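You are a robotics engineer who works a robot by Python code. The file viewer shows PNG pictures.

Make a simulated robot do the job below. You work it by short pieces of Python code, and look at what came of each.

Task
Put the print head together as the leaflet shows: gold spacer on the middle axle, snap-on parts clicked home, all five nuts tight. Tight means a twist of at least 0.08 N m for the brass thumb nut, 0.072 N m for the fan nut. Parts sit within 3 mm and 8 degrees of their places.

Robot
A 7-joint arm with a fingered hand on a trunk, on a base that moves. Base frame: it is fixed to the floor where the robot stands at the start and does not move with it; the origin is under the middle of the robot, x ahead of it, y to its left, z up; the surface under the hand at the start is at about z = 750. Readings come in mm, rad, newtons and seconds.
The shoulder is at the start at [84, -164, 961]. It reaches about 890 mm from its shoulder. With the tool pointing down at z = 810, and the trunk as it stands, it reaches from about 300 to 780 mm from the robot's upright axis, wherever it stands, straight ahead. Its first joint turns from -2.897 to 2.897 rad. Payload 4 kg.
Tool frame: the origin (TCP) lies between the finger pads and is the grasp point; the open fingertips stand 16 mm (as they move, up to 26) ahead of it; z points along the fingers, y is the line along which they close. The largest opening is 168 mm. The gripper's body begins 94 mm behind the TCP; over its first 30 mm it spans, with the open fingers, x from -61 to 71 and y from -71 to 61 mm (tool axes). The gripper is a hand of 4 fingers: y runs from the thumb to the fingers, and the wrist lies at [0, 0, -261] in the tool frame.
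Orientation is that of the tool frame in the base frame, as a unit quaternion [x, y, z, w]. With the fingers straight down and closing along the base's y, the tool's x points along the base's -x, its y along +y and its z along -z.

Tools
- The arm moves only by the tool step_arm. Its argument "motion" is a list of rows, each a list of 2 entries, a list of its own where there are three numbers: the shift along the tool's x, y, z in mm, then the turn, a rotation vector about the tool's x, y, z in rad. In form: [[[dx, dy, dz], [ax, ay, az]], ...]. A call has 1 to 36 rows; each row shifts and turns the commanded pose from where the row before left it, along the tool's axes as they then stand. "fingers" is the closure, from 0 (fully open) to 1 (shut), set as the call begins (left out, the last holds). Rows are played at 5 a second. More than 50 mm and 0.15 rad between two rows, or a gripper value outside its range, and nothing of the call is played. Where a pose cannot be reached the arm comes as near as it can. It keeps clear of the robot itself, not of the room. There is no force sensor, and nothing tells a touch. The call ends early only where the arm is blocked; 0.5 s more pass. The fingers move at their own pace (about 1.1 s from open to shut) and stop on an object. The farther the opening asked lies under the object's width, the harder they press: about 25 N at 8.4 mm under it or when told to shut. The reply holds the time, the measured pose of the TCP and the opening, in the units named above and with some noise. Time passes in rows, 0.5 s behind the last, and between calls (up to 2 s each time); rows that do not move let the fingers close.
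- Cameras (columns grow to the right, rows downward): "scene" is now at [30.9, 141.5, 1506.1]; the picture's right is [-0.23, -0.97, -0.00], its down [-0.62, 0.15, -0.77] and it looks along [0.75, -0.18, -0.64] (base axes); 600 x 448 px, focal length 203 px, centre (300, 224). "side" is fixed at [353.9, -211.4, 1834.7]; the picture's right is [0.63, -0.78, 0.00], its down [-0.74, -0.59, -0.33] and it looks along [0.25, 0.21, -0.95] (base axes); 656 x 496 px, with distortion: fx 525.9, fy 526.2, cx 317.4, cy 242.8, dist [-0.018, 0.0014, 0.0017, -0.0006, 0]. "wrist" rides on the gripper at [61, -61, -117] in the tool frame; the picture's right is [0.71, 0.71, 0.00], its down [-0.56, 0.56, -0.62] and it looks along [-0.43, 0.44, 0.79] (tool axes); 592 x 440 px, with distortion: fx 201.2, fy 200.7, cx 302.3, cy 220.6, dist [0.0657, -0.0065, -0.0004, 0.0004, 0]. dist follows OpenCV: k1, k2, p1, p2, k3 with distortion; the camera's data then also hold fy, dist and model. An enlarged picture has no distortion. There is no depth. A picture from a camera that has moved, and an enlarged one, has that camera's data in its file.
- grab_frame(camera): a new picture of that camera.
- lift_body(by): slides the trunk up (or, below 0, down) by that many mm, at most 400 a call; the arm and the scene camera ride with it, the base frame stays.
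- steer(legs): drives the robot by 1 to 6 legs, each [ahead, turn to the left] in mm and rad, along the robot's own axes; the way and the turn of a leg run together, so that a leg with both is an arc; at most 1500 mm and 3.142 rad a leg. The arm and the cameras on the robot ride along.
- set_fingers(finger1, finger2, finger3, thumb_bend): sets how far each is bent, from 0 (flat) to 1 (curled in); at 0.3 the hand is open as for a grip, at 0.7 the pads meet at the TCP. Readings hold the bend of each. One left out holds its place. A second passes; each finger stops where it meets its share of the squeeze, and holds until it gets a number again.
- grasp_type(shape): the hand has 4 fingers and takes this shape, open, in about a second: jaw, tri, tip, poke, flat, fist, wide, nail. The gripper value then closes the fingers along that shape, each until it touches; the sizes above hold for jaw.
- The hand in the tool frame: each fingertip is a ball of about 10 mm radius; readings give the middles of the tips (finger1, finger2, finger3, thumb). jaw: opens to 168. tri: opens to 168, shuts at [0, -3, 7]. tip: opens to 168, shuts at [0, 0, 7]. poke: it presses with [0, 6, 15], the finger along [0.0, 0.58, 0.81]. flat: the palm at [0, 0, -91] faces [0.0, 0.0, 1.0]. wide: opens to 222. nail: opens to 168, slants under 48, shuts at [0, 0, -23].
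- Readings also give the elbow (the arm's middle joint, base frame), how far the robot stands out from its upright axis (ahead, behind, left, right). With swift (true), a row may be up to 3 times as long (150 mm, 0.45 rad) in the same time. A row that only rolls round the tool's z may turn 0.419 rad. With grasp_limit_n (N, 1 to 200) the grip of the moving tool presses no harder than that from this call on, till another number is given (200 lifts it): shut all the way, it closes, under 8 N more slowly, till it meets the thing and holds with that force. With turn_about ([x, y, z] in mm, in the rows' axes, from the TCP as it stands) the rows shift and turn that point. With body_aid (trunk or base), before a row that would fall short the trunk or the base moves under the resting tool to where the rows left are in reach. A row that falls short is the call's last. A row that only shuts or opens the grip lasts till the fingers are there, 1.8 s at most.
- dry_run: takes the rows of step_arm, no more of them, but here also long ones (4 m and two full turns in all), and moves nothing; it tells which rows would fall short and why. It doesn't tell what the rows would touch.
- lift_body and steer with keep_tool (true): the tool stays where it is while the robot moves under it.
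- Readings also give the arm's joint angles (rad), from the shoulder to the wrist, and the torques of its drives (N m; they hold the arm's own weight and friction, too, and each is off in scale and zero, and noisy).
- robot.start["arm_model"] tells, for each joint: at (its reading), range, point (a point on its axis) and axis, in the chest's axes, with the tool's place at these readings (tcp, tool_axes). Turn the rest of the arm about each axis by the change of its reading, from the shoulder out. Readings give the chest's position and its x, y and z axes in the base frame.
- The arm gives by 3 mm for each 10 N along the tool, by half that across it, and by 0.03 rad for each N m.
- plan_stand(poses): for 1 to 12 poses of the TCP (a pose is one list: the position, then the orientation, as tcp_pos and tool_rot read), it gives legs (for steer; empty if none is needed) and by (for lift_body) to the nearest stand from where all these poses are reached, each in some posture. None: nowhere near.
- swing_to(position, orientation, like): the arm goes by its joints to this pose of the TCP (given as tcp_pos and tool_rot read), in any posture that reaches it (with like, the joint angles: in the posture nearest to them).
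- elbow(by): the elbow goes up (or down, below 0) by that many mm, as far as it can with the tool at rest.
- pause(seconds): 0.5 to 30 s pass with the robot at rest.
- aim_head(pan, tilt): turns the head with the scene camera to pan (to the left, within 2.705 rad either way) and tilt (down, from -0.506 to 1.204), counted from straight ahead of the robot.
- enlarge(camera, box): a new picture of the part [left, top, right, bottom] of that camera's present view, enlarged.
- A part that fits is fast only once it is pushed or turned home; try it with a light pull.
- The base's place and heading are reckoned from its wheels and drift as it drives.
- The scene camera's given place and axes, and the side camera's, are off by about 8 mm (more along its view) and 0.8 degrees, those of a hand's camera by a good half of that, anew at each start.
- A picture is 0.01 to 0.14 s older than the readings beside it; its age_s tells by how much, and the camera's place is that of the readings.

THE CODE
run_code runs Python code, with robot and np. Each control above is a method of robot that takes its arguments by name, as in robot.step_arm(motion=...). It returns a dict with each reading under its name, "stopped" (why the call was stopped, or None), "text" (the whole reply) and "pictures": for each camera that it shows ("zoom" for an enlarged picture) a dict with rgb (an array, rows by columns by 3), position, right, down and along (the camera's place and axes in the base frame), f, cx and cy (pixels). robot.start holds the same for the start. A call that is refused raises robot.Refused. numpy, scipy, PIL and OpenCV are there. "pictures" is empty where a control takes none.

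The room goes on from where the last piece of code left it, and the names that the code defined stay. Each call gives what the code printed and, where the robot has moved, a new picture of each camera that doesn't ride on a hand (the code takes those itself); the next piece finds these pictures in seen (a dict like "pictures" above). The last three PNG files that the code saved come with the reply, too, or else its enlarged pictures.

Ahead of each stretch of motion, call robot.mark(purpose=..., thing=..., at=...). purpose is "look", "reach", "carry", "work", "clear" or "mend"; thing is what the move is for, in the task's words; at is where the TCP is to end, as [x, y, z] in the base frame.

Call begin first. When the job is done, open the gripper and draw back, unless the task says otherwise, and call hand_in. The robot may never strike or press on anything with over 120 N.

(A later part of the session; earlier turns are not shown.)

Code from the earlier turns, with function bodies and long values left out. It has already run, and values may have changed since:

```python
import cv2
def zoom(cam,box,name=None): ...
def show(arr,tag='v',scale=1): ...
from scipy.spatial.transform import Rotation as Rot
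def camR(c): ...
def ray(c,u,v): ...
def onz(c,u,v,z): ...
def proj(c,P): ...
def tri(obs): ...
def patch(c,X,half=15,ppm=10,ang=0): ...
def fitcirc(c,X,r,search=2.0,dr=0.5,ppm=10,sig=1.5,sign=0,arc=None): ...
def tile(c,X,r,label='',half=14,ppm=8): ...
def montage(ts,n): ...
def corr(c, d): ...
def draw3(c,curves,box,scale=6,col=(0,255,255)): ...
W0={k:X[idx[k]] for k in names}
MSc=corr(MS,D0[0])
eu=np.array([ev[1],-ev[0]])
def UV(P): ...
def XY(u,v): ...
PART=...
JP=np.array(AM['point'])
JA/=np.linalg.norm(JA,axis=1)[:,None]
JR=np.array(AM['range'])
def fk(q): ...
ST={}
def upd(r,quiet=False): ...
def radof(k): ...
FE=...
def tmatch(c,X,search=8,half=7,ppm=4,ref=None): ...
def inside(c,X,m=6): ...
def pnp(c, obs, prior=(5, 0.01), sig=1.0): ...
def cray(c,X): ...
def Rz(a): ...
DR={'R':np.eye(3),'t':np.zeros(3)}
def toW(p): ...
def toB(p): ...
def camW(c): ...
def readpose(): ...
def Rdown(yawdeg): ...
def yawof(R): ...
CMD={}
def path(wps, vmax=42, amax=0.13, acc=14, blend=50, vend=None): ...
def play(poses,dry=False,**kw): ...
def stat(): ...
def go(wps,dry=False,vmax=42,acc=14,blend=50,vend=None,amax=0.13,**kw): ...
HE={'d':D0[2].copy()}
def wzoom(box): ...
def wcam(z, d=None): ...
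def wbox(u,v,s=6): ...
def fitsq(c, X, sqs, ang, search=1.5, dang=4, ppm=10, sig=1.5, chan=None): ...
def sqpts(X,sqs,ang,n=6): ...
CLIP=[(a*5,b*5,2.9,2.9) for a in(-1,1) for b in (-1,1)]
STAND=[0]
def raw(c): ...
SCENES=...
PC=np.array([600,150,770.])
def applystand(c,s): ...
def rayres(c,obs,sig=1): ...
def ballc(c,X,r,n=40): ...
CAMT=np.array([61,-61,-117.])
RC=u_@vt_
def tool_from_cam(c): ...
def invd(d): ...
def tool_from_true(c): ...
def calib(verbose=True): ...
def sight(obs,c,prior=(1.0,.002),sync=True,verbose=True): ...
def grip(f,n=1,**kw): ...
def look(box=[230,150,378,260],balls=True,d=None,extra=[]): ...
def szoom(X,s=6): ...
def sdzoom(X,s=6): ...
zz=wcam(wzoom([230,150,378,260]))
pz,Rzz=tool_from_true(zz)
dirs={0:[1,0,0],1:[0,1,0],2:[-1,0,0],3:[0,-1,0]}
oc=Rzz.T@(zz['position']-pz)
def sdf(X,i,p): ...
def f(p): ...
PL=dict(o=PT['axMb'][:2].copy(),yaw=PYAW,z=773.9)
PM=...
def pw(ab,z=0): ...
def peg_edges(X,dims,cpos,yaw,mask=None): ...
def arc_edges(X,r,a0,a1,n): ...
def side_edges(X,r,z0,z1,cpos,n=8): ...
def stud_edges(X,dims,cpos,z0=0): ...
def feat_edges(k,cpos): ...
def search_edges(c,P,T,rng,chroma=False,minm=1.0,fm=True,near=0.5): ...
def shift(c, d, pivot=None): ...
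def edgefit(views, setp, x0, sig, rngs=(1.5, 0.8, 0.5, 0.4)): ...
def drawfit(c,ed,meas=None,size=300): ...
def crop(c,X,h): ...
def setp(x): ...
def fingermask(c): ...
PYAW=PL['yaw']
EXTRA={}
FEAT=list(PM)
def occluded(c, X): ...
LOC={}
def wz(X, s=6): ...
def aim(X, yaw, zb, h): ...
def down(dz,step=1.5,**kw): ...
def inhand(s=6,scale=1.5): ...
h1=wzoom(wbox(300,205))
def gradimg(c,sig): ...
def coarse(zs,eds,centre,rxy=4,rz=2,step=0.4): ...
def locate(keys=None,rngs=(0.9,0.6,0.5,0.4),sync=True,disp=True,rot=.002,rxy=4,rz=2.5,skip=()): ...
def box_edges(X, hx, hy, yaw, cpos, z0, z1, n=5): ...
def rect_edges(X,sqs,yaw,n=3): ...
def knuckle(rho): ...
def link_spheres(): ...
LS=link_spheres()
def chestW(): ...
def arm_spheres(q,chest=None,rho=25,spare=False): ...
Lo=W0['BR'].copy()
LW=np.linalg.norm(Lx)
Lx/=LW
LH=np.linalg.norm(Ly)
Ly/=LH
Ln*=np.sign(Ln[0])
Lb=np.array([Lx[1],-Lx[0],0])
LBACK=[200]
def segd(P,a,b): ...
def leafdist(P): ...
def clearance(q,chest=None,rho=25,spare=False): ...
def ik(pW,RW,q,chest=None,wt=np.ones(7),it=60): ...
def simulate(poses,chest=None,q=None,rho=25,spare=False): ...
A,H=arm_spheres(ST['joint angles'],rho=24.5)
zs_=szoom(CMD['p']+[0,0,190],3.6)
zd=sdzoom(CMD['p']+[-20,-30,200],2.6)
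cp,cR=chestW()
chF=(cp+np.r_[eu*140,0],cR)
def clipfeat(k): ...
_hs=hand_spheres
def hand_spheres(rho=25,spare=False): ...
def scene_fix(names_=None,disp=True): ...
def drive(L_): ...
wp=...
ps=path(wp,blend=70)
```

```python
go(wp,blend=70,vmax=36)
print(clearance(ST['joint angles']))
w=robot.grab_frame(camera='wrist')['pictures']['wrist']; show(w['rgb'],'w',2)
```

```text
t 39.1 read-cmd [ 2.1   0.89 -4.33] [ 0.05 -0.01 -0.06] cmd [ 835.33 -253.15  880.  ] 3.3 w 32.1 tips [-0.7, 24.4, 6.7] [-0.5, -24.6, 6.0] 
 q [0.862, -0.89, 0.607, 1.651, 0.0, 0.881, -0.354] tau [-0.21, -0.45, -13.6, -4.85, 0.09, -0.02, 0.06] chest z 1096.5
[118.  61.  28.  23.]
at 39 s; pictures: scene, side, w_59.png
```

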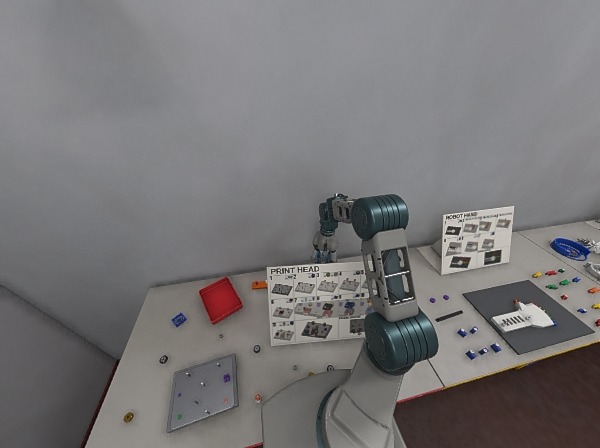

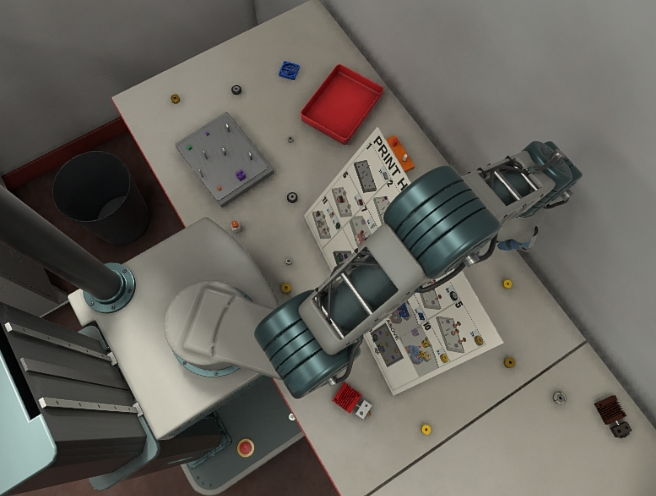

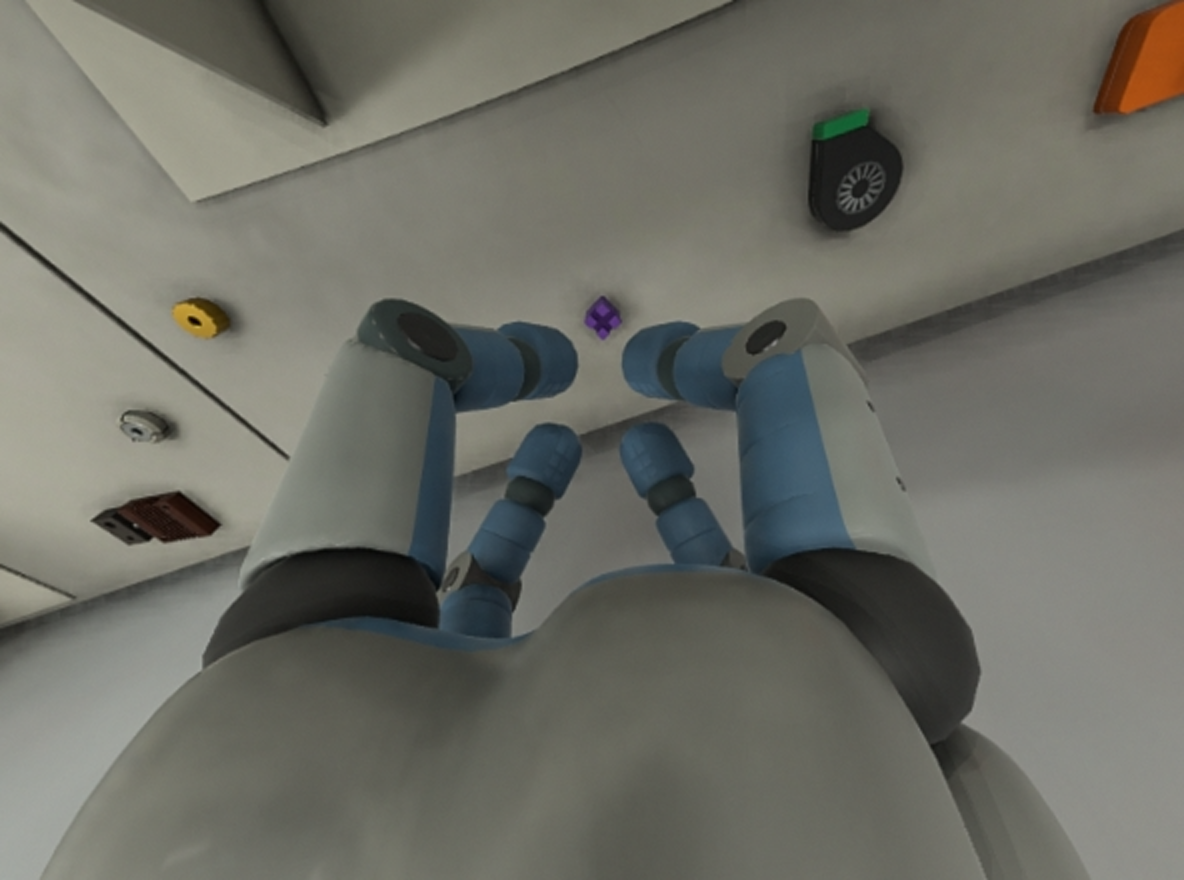

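```python
def circ_feat(X,r,n=24):
    def ed(cp): P,T=arc_edges(X,r,0,2*np.pi*(1-1/n),n); return P,T,np.ones(n,bool)
    return (X,ed)
TF={k:circ_feat(FE[k],radof(k)[0]) for k in FE}
X2,a2,s=fitsq(MSc,PART['clip2'],CLIP,3.3); print(X2-PART['clip2'],a2); PART['clip2']=X2; c2yaw=a2
TF['clip2']=(X2,lambda cp:rect_edges(PART['clip2'],CLIP,c2yaw))
def tlocate(keys,**kw):
    global EXTRA
    keep=EXTRA; EXTRA={**EXTRA,**TF}
    try: return locate(keys=keys,**kw)
    finally: EXTRA=keep
LOC['bias']=np.zeros(3)
p,R=tlocate(['clip2','fannut2','other'],sync=False,rxy=5,rz=3)
ct=LOC['cam']
for lab,(u,v) in {'corner':(192,200),'edge':(730,3),'rib':(325,124)}.items(): P=onz(ct,u/2,v/2,752); print(lab,UV(P),(P-Lo)@Lb,(P-Lo)@Lx)
zb_=wz(PART['blower']+[-5,0,0],4); X2,r2,s=fitcirc(zb_,PART['blower'],9.3,search=4,dr=0.7); X3,r3,s=fitcirc(MSc,PART['blower'],9.3,search=2,dr=.7)
Xb,e=tri([(zb_,*proj(zb_,X2)),(MSc,*proj(MSc,X3))]); print('blower',Xb,e,r2,r3); PART['blower']=Xb
t=patch(zb_,Xb,40,12,ang=0).copy()
for g_ in range(-40,41,10): cv2.line(t,(480+g_*12,0),(480+g_*12,959),(0,255,255) if g_==0 else (90,90,90),1); cv2.line(t,(0,480+g_*12),(959,480+g_*12),(0,255,255) if g_==0 else (90,90,90),1)
show(t,'blower'); ZBL=zb_
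```

```text
[ 0.05 -0.    0.  ] 3.4986246015516045
sight [ 836.31 -252.17  875.68] yaw 3.35 tilt [0.23 0.07] | -cmd [ 0.97  0.98 -4.32] 0.05 | -read [-1.13  0.08  0.01] 
   fix [-1.45  1.66  1.09  0.06 -0.04  0.02] sd [0.62 0.42 0.83] {'clip2': 48, 'other': 24} rms 0.47
corner [ 749.79 -130.04] 190.76973074228815 1.2457185567278135
edge [781.66 133.93] 191.95694221814074 267.13424659255213
rib [749.44 -46.57] 180.78881091904114 84.11417367694808
blower [ 874.57 -120.94  766.29] [0.06 0.06] 9.11796138510822 9.018352306737043
at 39 s; pictures: loc_60.png, blower_61.png
```

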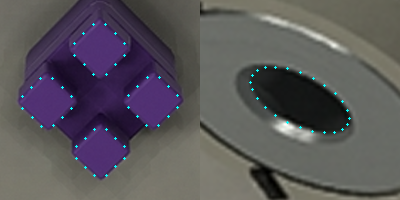

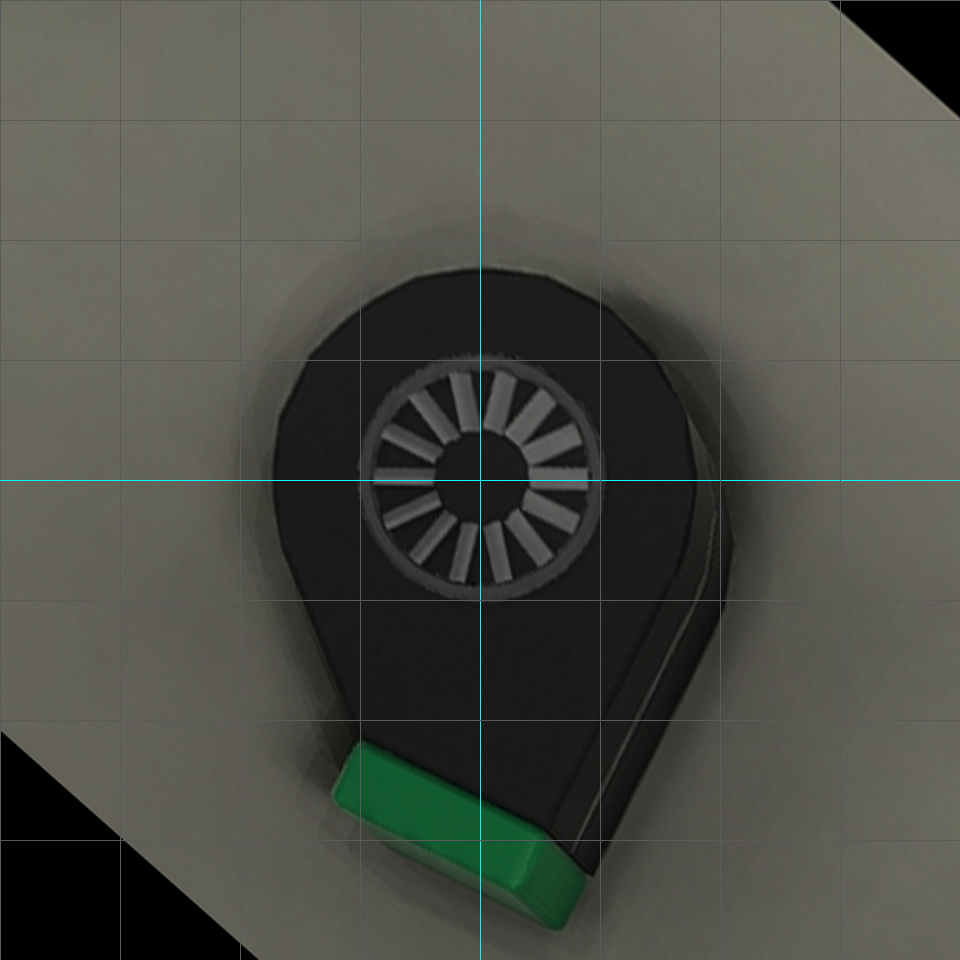

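```python
LBACK[0]=192
CMD['p']=p.copy()
c2=PART['clip2']
wp=[(np.r_[c2[:2],830],c2yaw),(np.r_[c2[:2],795],c2yaw)]
simulate(path(wp+[(np.r_[c2[:2],768],c2yaw)]))
go(wp,vmax=24,acc=10,vend=5,blend=20)
p,R=tlocate(['clip2'],rz=0,sync=False)
w=LOC['w']; show(w['rgb'],'w',1.5)
```

```text
sim: end q [ 0.84 -0.86  0.88  1.61  0.    0.65 -0.36] err 0.0 min clearance (arm-leaf, arm-wall, hand-leaf, hand-wall) [57. 56. 31. 18.] at end [57. 56. 51. 18.]
t 40.6 read-cmd [ 1.18 -0.26  2.27] [ 0.05 -0.01 -0.25] cmd [ 840.77 -255.01  795.  ] 3.5 w 32.1 tips [-0.7, 24.4, 6.7] [-0.5, -24.6, 6.0] 
 q [0.899, -0.935, 0.827, 1.593, 0.0, 0.719, -0.346] tau [-0.48, -0.14, -14.62, -4.46, 0.04, -0.03, 0.04] chest z 1099.6
sight [ 840.65 -253.16  798.88] yaw 3.3 tilt [ 0.21 -0.02] | -cmd [-0.12  1.85  3.88] -0.2 | -read [-1.3   2.11  1.61] 
   fix [-0.73  2.24  2.12 -0.01  0.01  0.01] sd [0.47 0.46 0.94] {'clip2': 44} rms 0.49
at 41 s; pictures: scene, side, loc_62.png, w_63.png
```

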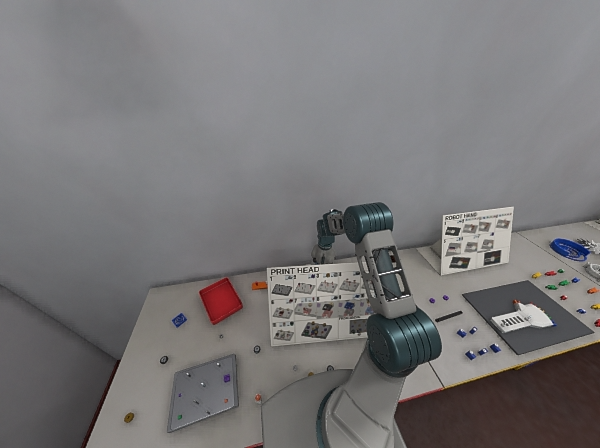

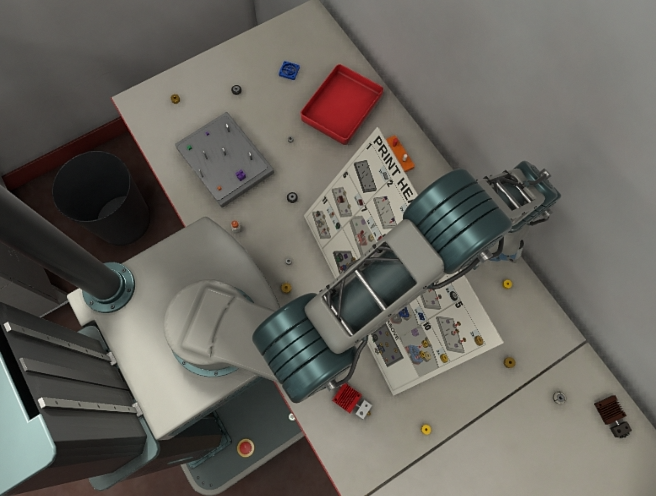

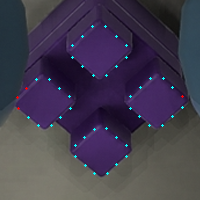

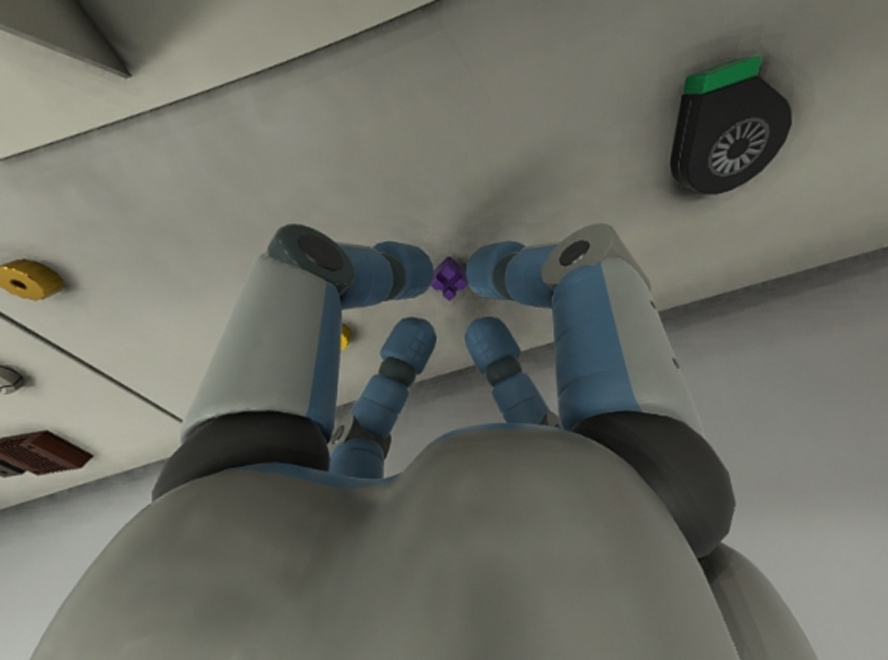

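```python
TF['blower']=circ_feat(PART['blower'],9.07)
p,R=tlocate(['clip2','brass3','blower'],rz=2)
go([(np.r_[c2[:2],786],c2yaw),(np.r_[c2[:2],769.3],c2yaw)],vmax=7,acc=5,blend=5)
p,R=tlocate(['clip2','blower'],rz=2,sync=False)
```

```text
sight [ 841.46 -253.89  797.67] yaw 3.39 tilt [-0.24  0.43] | -cmd [0.69 1.12 2.67] -0.11 | -read [-0.5   1.38  0.4 ] 
   fix [0.93 0.44 1.83 0.44 0.45 0.1 ] sd [0.47 0.35 0.21] {'clip2': 44, 'brass3': 24, 'blower': 22} rms 0.86
t 41.9 read-cmd [ 0.69 -2.33 -2.63] [ 0.05 -0.01 -0.25] cmd [ 840.77 -255.01  769.3 ] 3.5 w 32.1 tips [-0.7, 24.4, 6.7] [-0.5, -24.6, 6.0] 
 q [0.888, -0.918, 0.902, 1.581, 0.0, 0.656, -0.351] tau [-0.46, -0.16, -15.11, -4.24, 0.1, -0.04, 0.07] chest z 1099.6
sight [ 840.22 -255.09  767.83] yaw 3.28 tilt [0.23 0.47] | -cmd [-0.55 -0.08 -1.47] -0.22 | -read [-1.24  2.25  1.17] 
   fix [-0.91  2.07  2.22  0.42 -0.07 -0.03] sd [0.38 0.58 0.29] {'clip2': 48, 'blower': 23} rms 0.67
at 42 s; pictures: scene, side, loc_64.png, loc_65.png
```

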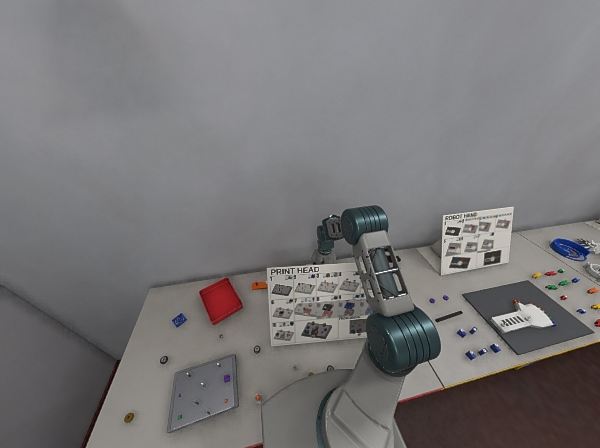

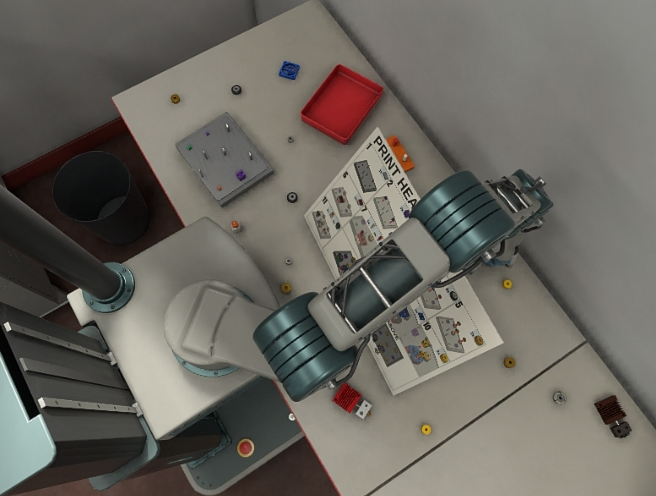

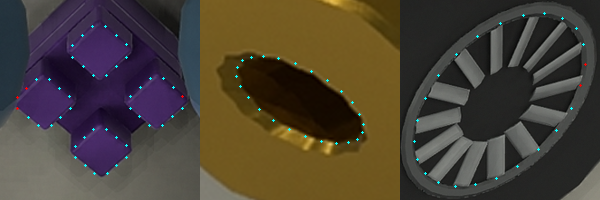

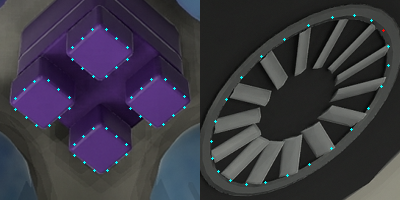

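```python
CMD['p']=p.copy()
tgt=np.r_[c2[:2]+[-0.2,0.2],768.9]
play([(tgt,CMD['R']),(tgt,CMD['R']),(tgt,CMD['R'])],fingers=1.0,grasp_limit_n=18); stat()
h0=wzoom(wbox(300,205))
show(np.hstack([h0['rgb'],h1['rgb']]),'hand',1.2)
```

```text
t 43.0 read-cmd [ 0.69 -1.94  0.97] [ 0.05 -0.01 -0.25] cmd [ 840.57 -254.81  768.9 ] 3.5 w 10.4 tips [0.1, 14.5, 8.0] [-0.9, -15.9, 6.9] 
 q [0.888, -0.918, 0.897, 1.583, 0.0, 0.66, -0.353] tau [-0.31, -0.27, -14.32, -3.85, -0.03, 0.07, 0.02] chest z 1099.6
at 43 s; pictures: scene, side, hand_66.png
```

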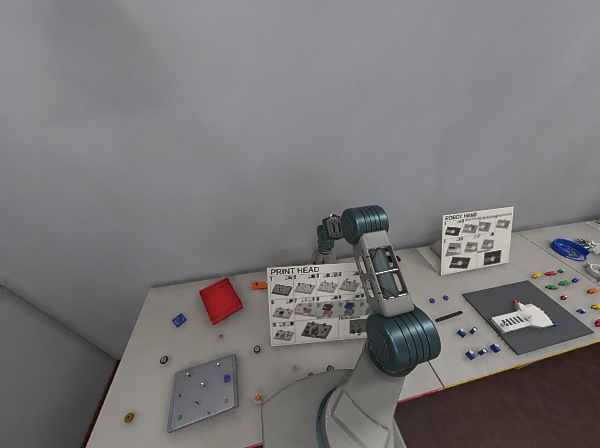

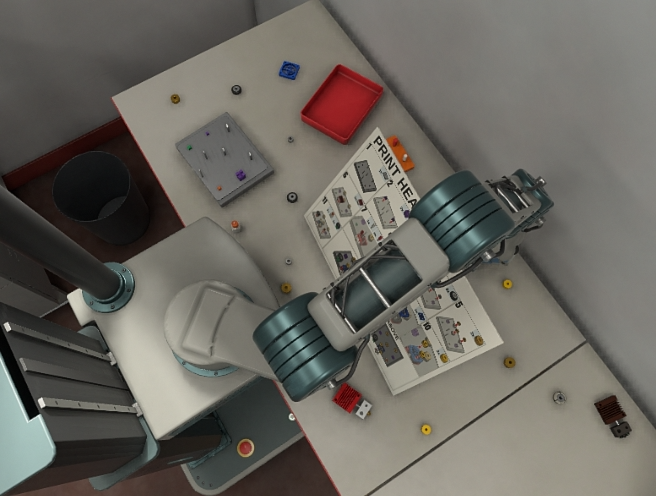

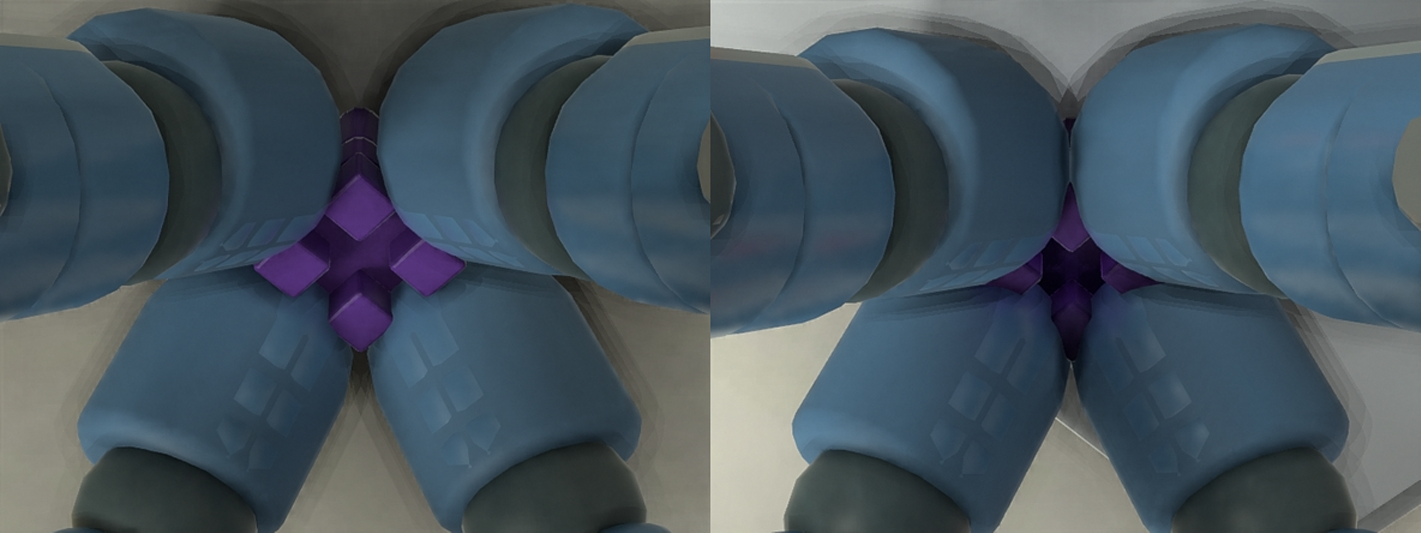

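```python
h0b=wzoom(wbox(300,205))
show(np.hstack([h0b['rgb'],h1['rgb']]),'hand',1.2)
def toolcam(z):
    # the wrist picture with its camera in a frame tied to the hand: x,y = tool's (y, x), z = -tool z  (i.e. a world with yaw 0)
    R=Rdown(0); c=dict(z); c['position']=R@CAMT; c['right'],c['down'],c['along']=(R@RC).T
    return corr({k:v for k,v in c.items() if k[0]!='_'},HE['d'])
for hh in (h0,h0b):
    tc=toolcam(hh); X2,a,s=fitsq(tc,np.array([0,0,-5.]),CLIP,0,search=2); print(Rdown(0).T@X2,a,s)
```

```text
[ 0.92 -1.58  5.  ] -8.1984786380241e-05 3.7016628529299567
[ 0.92 -1.58  5.  ] 6.547322565950676e-05 3.657375443479566
at 43 s; pictures: hand_67.png
```

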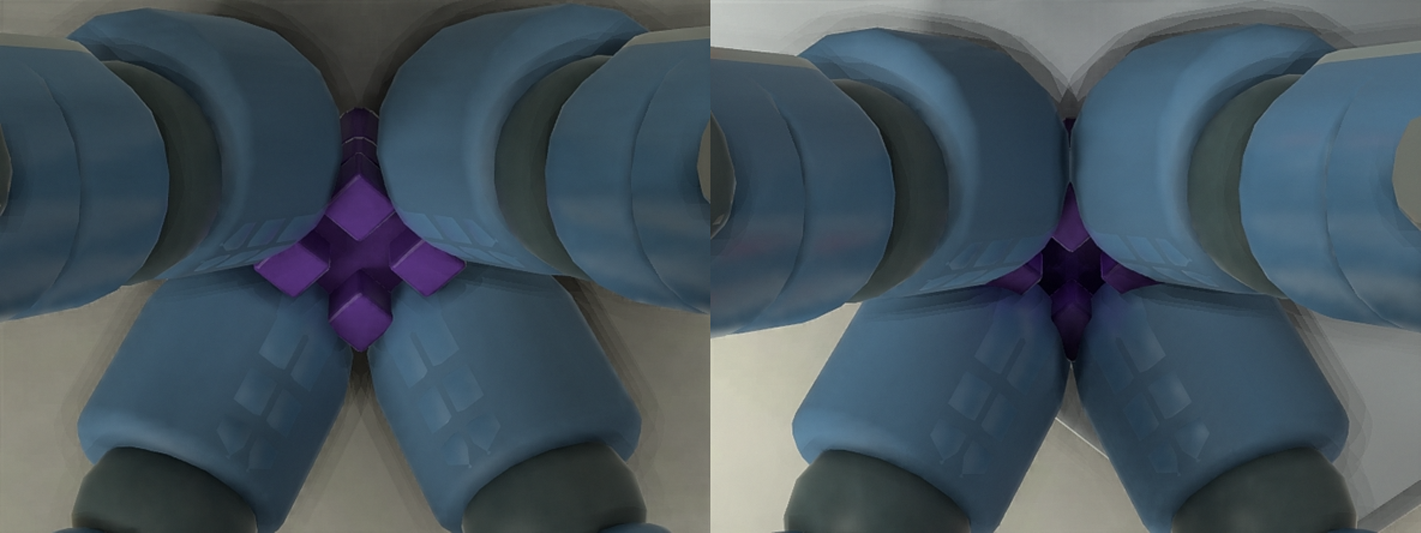

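```python
robot.mark(purpose='carry',thing='second purple clip',at=toB(pw(PM['pegL'],21)).round(0).tolist())
go([(np.r_[CMD['p'][:2],800],None)],vmax=12,acc=4)
h0c=wzoom(wbox(300,205)); show(np.hstack([h0c['rgb'],h1['rgb']]),'hand',1.2); print(ST['fingertips'])
```

```text
t 44.6 read-cmd [-2.41 -2.27  0.77] [ 0.05 -0.01 -0.25] cmd [ 840.57 -254.81  800.  ] 3.5 w 14.4 tips [-0.6, 13.9, 5.9] [0.3, -13.6, 5.8] 
 q [0.894, -0.922, 0.813, 1.607, 0.0, 0.719, -0.354] tau [-0.71, 0.21, -14.31, -4.64, 0.01, 0.11, 0.03] chest z 1099.6
[[14.4, 0.6, 4.7], [-0.6, 13.9, 5.9], [-13.7, 0.3, 5.6], [0.3, -13.6, 5.8]]
at 45 s; pictures: scene, side, hand_68.png
```

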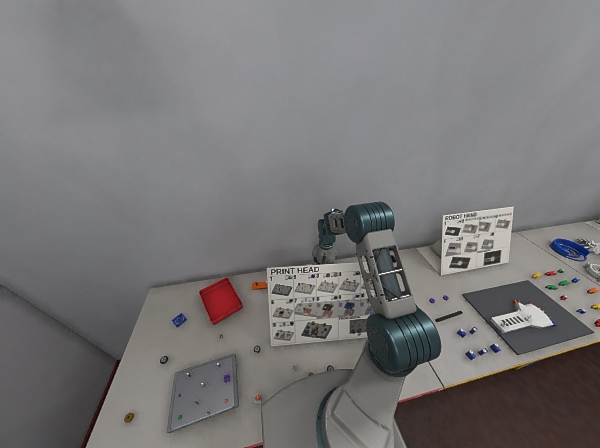

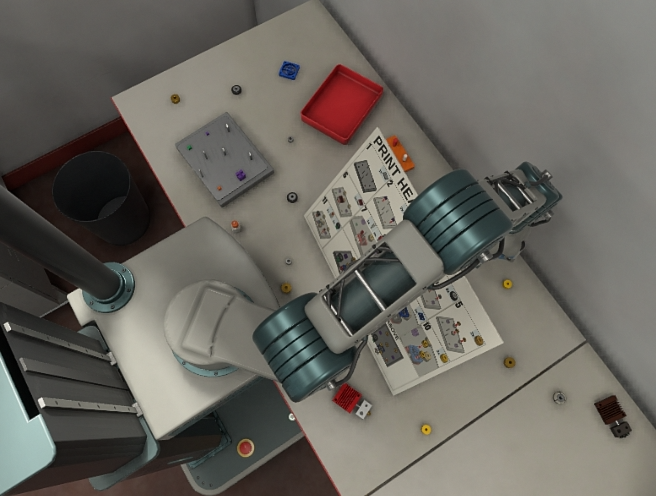

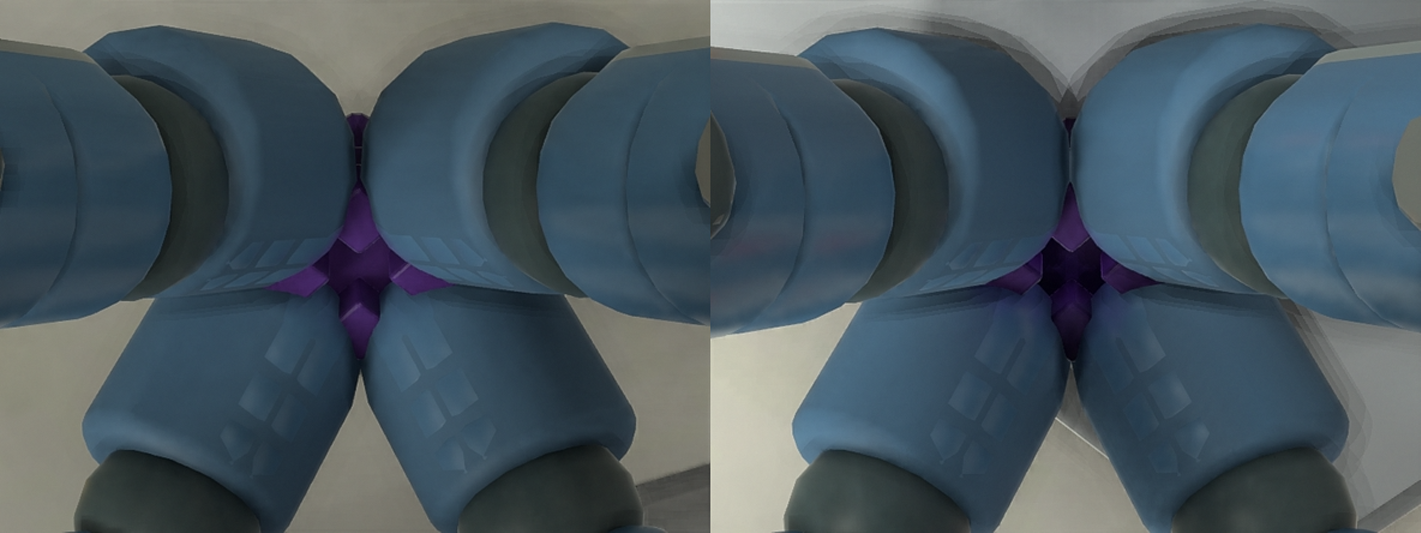

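```python
def held_fit(z,ed,x0,sig,rngs=(0.8,0.5,0.4),disp=True):
    # ed(X,yaw,cpos) in the hand-tied frame; x=(x,y,z,yaw)
    tc=toolcam(z); st_={}
    def setp(x): st_['x']=x
    e=lambda cp: ed(st_['x'][:3],st_['x'][3],cp)
    x,s,meas=edgefit([((lambda x:tc),e,False)],setp,x0,np.array(sig,float),rngs=rngs)
    print('held (tool frame)',Rdown(0).T@x[:3],'yaw',round(x[3],2),'n',meas[0][2].sum(),'rms',np.sqrt(np.mean(s.fun[4:]**2)).round(2))
    return Rdown(0).T@x[:3],x[3],drawfit(tc,e,meas[0],500)
ced=lambda X,yaw,cp: rect_edges(X,CLIP,yaw,5)
t1,y1,i1=held_fit(h1,ced,[-0.7,0.3,-4.9,0],[1,1,.05,.5]); t2,y2,i2=held_fit(h0c,ced,[-0.7,0.3,-4.9,0],[1,1,.05,.5])
print('truth for the first',Rdown(-14.17).T@(pw(PM['pegR'],15.8+.4)-[655.72,248.13,794.52]))
show(np.hstack([i1,i2]),'held')
g=pw(PM['pegL'])
wp=[(np.r_[XY(872,40),900],3.5),(np.r_[XY(870,90),1000],0),(np.r_[XY(866,220),1010],-5),(np.r_[XY(856,430),1005],-5),(np.r_[g[:2]+[25,0],890],PYAW+90),(np.r_[g[:2],860],PYAW+90),(np.r_[g[:2],822],PYAW+90)]
ps=path(wp,blend=70,vmax=38); q=simulate(ps,rho=15)
```

```text
held (tool frame) [ 0.17 -0.58  4.9 ] yaw -0.03 n 12 rms 0.7
held (tool frame) [-0.06 -0.65  4.9 ] yaw -0.05 n 8 rms 0.35
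truth for the first [ 0.38 -0.81  4.51]
sim: end q [ 0.03 -1.55  0.8   1.53 -0.    0.81 -0.13] err 0.0 min clearance (arm-leaf, arm-wall, hand-leaf, hand-wall) [79. 46. 28. 26.] at end [276. 362. 240. 376.]
at 45 s; pictures: held_69.png
```

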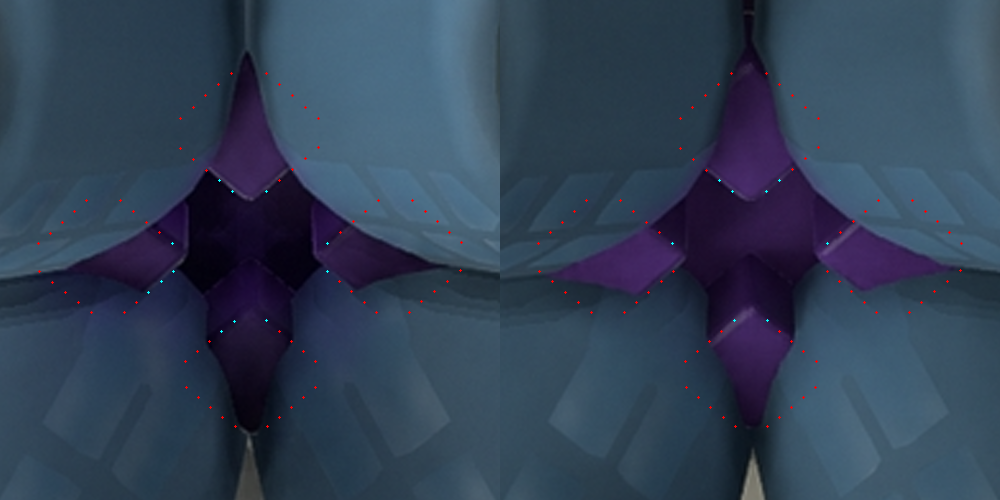

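```python
HELD={'t':np.array([0.1,-0.8,4.9]),'yaw':0.0}
tg=aim(pw(PM['pegL']),PYAW+90,PL['z']+8,15.8)
wp[-2]=(np.r_[tg[0][:2],860],tg[1]); wp[-1]=(tg[0]+[0,0,4],tg[1])
go(wp,blend=70,vmax=38,vend=4)
p,R=locate(skip=['pegL'],sync=False); print('off target',p-tg[0])
```

```text
t 51.3 read-cmd [ 0.54 -2.26  3.24] [ 0.38 -0.17  0.14] cmd [688.41 381.36 806.51] 75.9 w 13.9 tips [-0.6, 13.9, 5.9] [0.3, -13.6, 5.8] 
 q [0.023, -1.538, 0.815, 1.56, -0.003, 0.759, -0.133] tau [0.08, 0.07, -14.54, -4.67, -0.02, 0.0, 0.0] chest z 1097.2
sight [686.75 380.59 807.82] yaw 75.97 tilt [0.12 0.51] | -cmd [-1.66 -0.77  1.31] 0.05 | -read [-2.2   1.49 -1.93] 
   fix [-2.46  2.37 -0.23 -0.05 -0.02 -0.07] sd [0.17 0.16 0.08] {'axM': 35, 'axR': 36, 'stA': 34, 'pegG': 27, 'clipR': 44} rms 0.67
off target [-1.66 -0.77  5.31]
at 51 s; pictures: scene, side, loc_70.png
```

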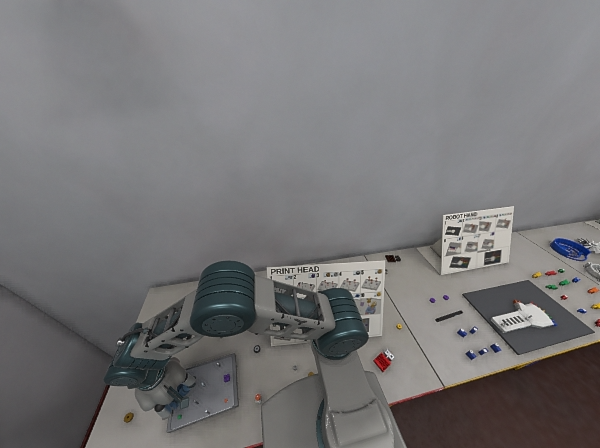

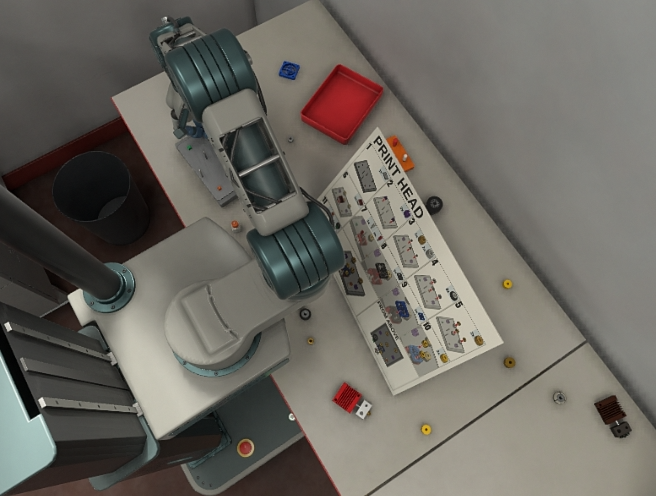

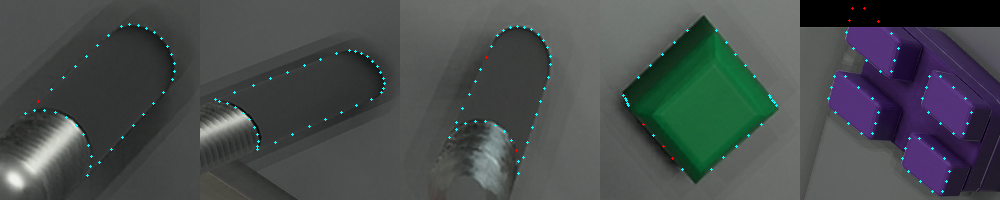

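```python
def approach(tg,tol=0.35,n=3,**kw):
    # assumes a fresh fix in LOC; ends with a fix at the target
    for i in range(n):
        CMD['p']=LOC['p'].copy()
        go([(tg[0]-[0,0,0.3*i],tg[1])],vmax=6,acc=4)
        p,R=locate(sync=False,disp=False,**kw); e=p-tg[0]; print('off target',e)
        if LOC['rms']>1.05: raise RuntimeError('poor fit')
        if np.hypot(*e[:2])<tol: break
    CMD['p']=p.copy(); return np.hypot(*e[:2])
e=approach((tg[0]-[0,0,1],tg[1]),skip=['pegL'])
if e<0.5:
    robot.mark(purpose='work',thing='second purple clip',at=toB(np.r_[tg[0][:2],794]).round(0).tolist())
    CMD['p'][:2]=LOC['p'][:2]
    P0=CMD['p'].copy()
    play([(np.r_[tg[0][:2],z_],CMD['R']) for z_ in np.linspace(P0[2],789,8)[1:]]); stat()
    p,R=locate(sync=False,disp=False,skip=['pegL']); ha=wzoom(wbox(300,205))
    show(np.hstack([h0c['rgb'],ha['rgb']]),'hand',1.2)
```

```text
t 52.2 read-cmd [1.03 0.25 0.94] [ 0.38 -0.17  0.14] cmd [688.41 381.36 801.51] 75.9 w 14.6 tips [0.2, 13.7, 5.7] [0.7, -14.9, 4.9] 
 q [0.016, -1.529, 0.833, 1.55, -0.003, 0.752, -0.134] tau [-0.04, -0.3, -14.89, -4.41, 0.03, 0.02, 0.04] chest z 1097.2
sight [688.   382.91 802.39] yaw 75.95 tilt [0.1  0.45] | -cmd [-0.41  1.56  0.88] 0.03 | -read [-1.44  1.31 -0.06] 
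   fix [-1.79  1.54  0.52  0.02 -0.13  0.04] sd [0.18 0.14 0.09] {'axM': 35, 'axR': 36, 'stA': 34, 'pegG': 30, 'clipR': 40} rms 0.73
off target [-0.41  1.56  0.88]
t 53.0 read-cmd [ 1.14 -1.75 -0.16] [ 0.38 -0.17  0.14] cmd [688.41 381.36 801.21] 75.9 w 14.6 tips [0.2, 13.7, 5.7] [0.7, -14.9, 4.9] 
 q [0.019, -1.531, 0.833, 1.555, -0.003, 0.747, -0.136] tau [-0.2, -0.12, -14.83, -4.65, -0.05, 0.05, 0.03] chest z 1097.2
sight [688.19 381.13 801.01] yaw 75.94 tilt [0.06 0.44] | -cmd [-0.22 -0.22 -0.19] 0.02 | -read [-1.36  1.53 -0.03] 
   fix [-0.32  2.5   0.3  -0.14 -0.08  0.02] sd [0.16 0.13 0.08] {'axM': 34, 'axL': 11, 'axR': 36, 'stA': 35, 'pegG': 28, 'clipR': 40} rms 0.63
off target [-0.22 -0.22 -0.49]
t 54.9 read-cmd [ 1.94 -1.94  3.95] [ 0.62 -0.08  0.14] cmd [688.41 381.36 789.  ] 75.9 w 14.6 tips [0.2, 13.7, 5.7] [0.7, -14.9, 4.9] 
 q [0.016, -1.525, 0.853, 1.552, -0.003, 0.726, -0.138] tau [-0.1, -0.49, -12.51, -2.88, -0.1, 0.28, 0.03] chest z 1097.2
sight [689.21 381.76 792.93] yaw 75.92 tilt [0.15 0.59] | -cmd [0.8  0.4  3.93] 0.0 | -read [-1.14  2.34 -0.02] 
   fix [-1.9   2.53  0.38  0.01  0.02  0.  ] sd [0.17 0.13 0.1 ] {'axM': 36, 'axL': 10, 'axR': 36, 'stA': 35, 'pegG': 28} rms 0.54
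at 55 s; pictures: scene, side, loc_72.png, loc_73.png, hand_74.png
```

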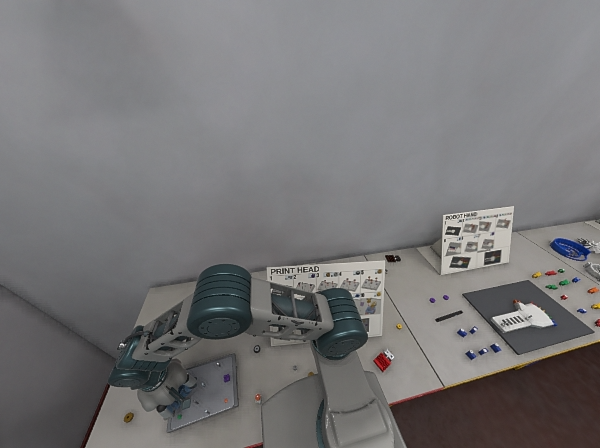

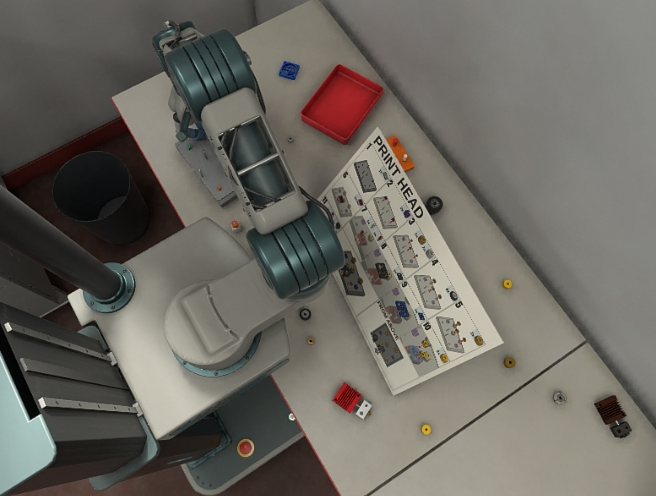

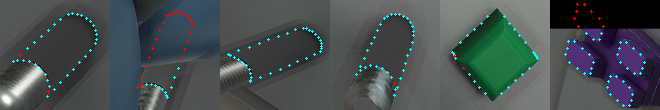

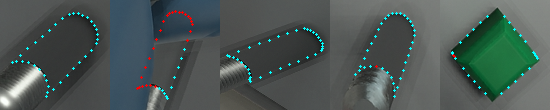

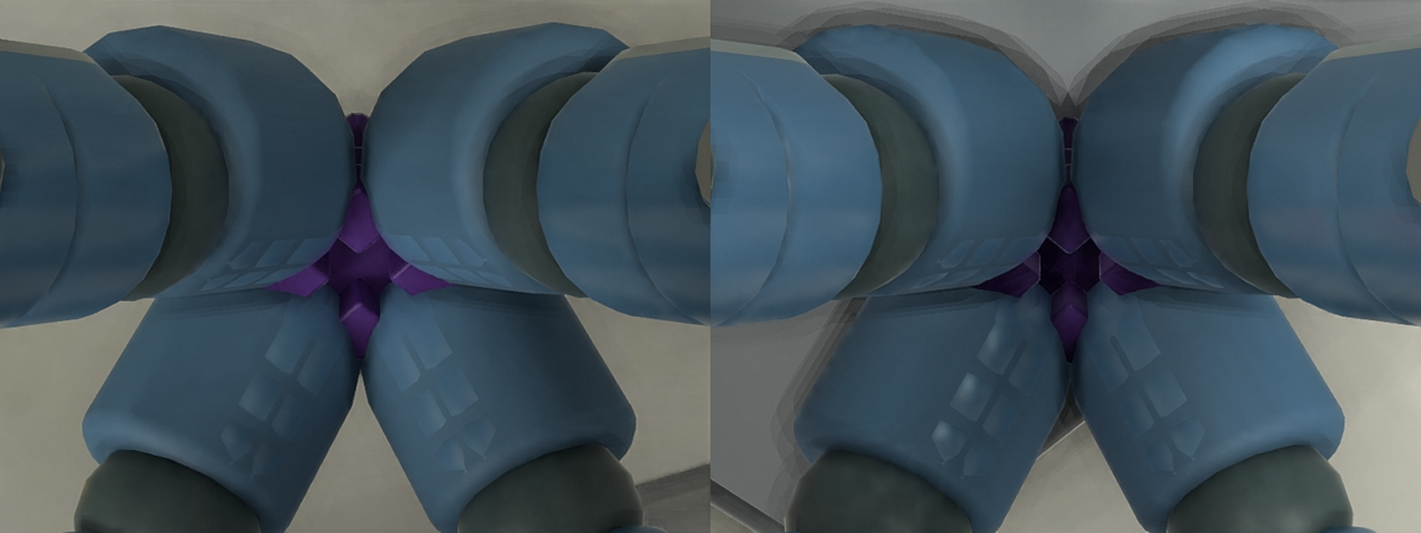

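```python
P0=CMD['p'].copy()
play([(np.r_[P0[:2],z_],CMD['R']) for z_ in (787.5,787.5,791,794,796.5)]); stat()
p,R=locate(sync=False,disp=False,skip=['pegL']); hb=wzoom(wbox(300,205))
show(np.hstack([ha['rgb'],hb['rgb']]),'hand',1.0)
```

```text
t 56.5 read-cmd [ 2.24 -3.75  2.24] [ 0.51 -0.07  0.03] cmd [688.41 381.36 796.5 ] 75.9 w 13.0 tips [0.2, 13.7, 5.7] [0.3, -14.6, 5.6] 
 q [0.014, -1.524, 0.841, 1.555, -0.003, 0.738, -0.138] tau [-0.22, -0.2, -14.51, -4.44, -0.11, 0.13, 0.02] chest z 1097.3
sight [689.06 381.41 797.64] yaw 75.94 tilt [0.06 0.42] | -cmd [0.65 0.06 1.14] 0.02 | -read [-1.59  3.8  -1.1 ] 
   fix [-2.66  1.8   0.34 -0.02 -0.01  0.07] sd [0.18 0.14 0.1 ] {'axM': 36, 'axR': 35, 'stA': 36, 'pegG': 30} rms 0.67
at 56 s; pictures: scene, side, loc_75.png, hand_76.png
```

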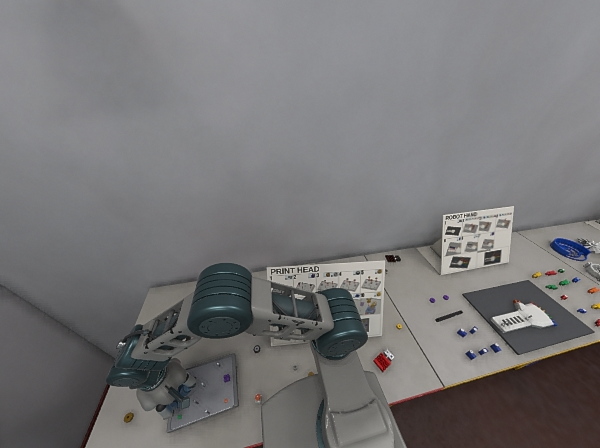

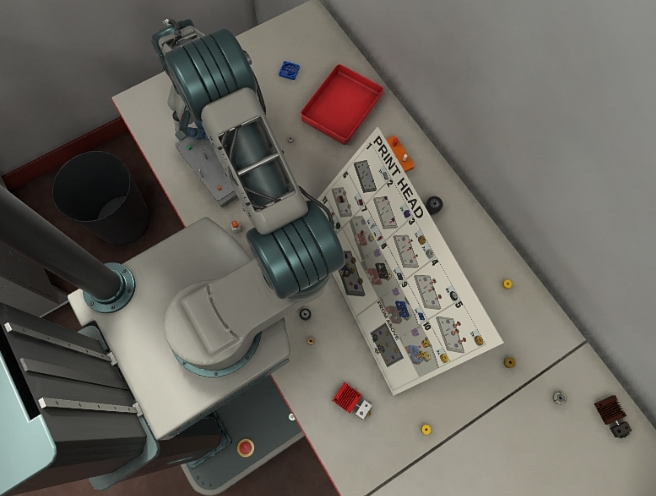

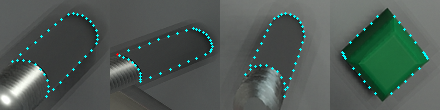

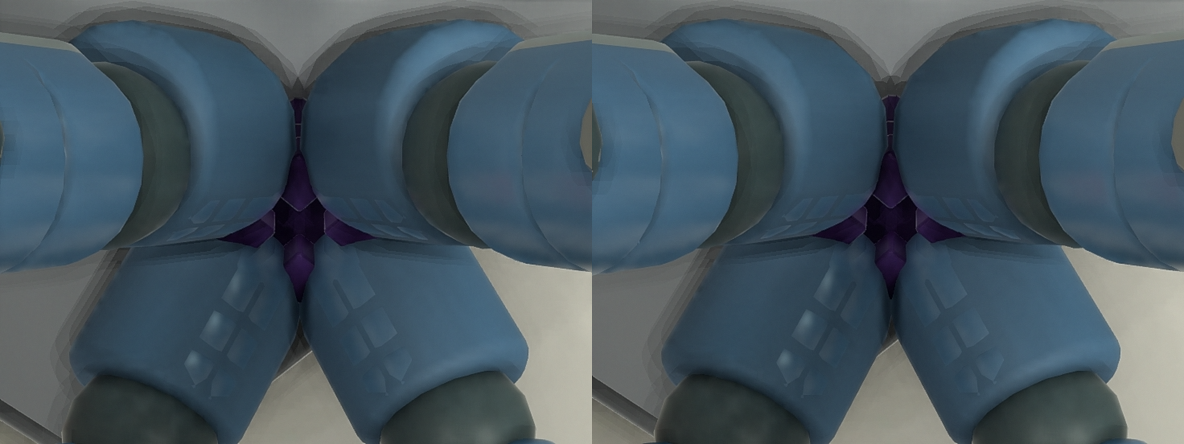

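```python
def imshift(a,b,box):
    x0,y0,x1,y1=box; A=a['rgb'][y0:y1,x0:x1].astype(np.float32); s=14
    m=cv2.matchTemplate(b['rgb'][y0-s:y1+s,x0-s:x1+s].astype(np.float32),A,cv2.TM_CCOEFF_NORMED); _,mx,_,(i,j)=cv2.minMaxLoc(m)
    i=min(max(i,1),2*s-1); j=min(max(j,1),2*s-1)
    di=(m[j,i-1]-m[j,i+1])/(2*(m[j,i-1]-2*m[j,i]+m[j,i+1])); dj=(m[j-1,i]-m[j+1,i])/(2*(m[j-1,i]-2*m[j,i]+m[j+1,i])); return np.array([i+di-s,j+dj-s]),mx
import io,contextlib
def quiet(f,*a,**k):
    with contextlib.redirect_stdout(io.StringIO()): return f(*a,**k)
KEYS=['axM','axR','stA','pegG']
def stage(z_,ref,box,n=1):
    quiet(play,[(np.r_[CMD['p'][:2],z_],CMD['R'])]*n)
    p,R=quiet(locate,keys=KEYS,sync=False,disp=False); h=wzoom(wbox(300,205)); d,mx=imshift(ref,h,box)
    print(f"cmd {z_:.1f} tool {p[2]:.2f} give {p[2]-z_:.2f} xy {p[:2]-CMD['p'][:2]} shift px {d} ({mx:.2f}) part z {p[2]+d[1]/5.1:.2f} tau {ST['joint torques'][2:6]} rms {LOC['rms']:.2f}")
    return p,h
BX=(284,190,314,262)
print(imshift(h0c,hb,BX),imshift(h0c,ha,BX))
robot.mark(purpose='mend',thing='second purple clip',at=toB(np.r_[tg[0][:2],793]).round(0).tolist())
for z_ in (794,792,790,787,784.5): p,h=stage(z_,hb,BX)
show(np.hstack([hb['rgb'],h['rgb']]),'hand',1.0)
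```

```text
(array([-0.65, -3.12], dtype=float32), 0.5973290801048279) (array([-0.18,  0.07], dtype=float32), 0.5792732238769531)
cmd 794.0 tool 795.32 give 1.32 xy [0.74 0.2 ] shift px [-0.09  0.06] (0.99) part z 795.33 tau [-14.87, -4.45, 0.0, 0.01] rms 0.61
cmd 792.0 tool 793.93 give 1.93 xy [0.81 0.57] shift px [0.69 1.85] (0.95) part z 794.30 tau [-13.94, -4.2, 0.01, -0.01] rms 0.64
cmd 790.0 tool 792.97 give 2.97 xy [0.97 0.58] shift px [0.17 1.32] (0.96) part z 793.23 tau [-13.13, -3.96, 0.0, -0.26] rms 0.65
cmd 787.0 tool 792.65 give 5.65 xy [0.93 0.55] shift px [0.07 2.89] (0.97) part z 793.22 tau [-11.13, -2.76, -0.16, -0.01] rms 0.64
cmd 784.5 tool 792.30 give 7.80 xy [0.88 0.68] shift px [-1.01  4.27] (0.95) part z 793.13 tau [-9.21, -2.14, -0.54, -0.22] rms 0.63
at 60 s; pictures: scene, side, loc_80.png, loc_81.png, hand_82.png
```

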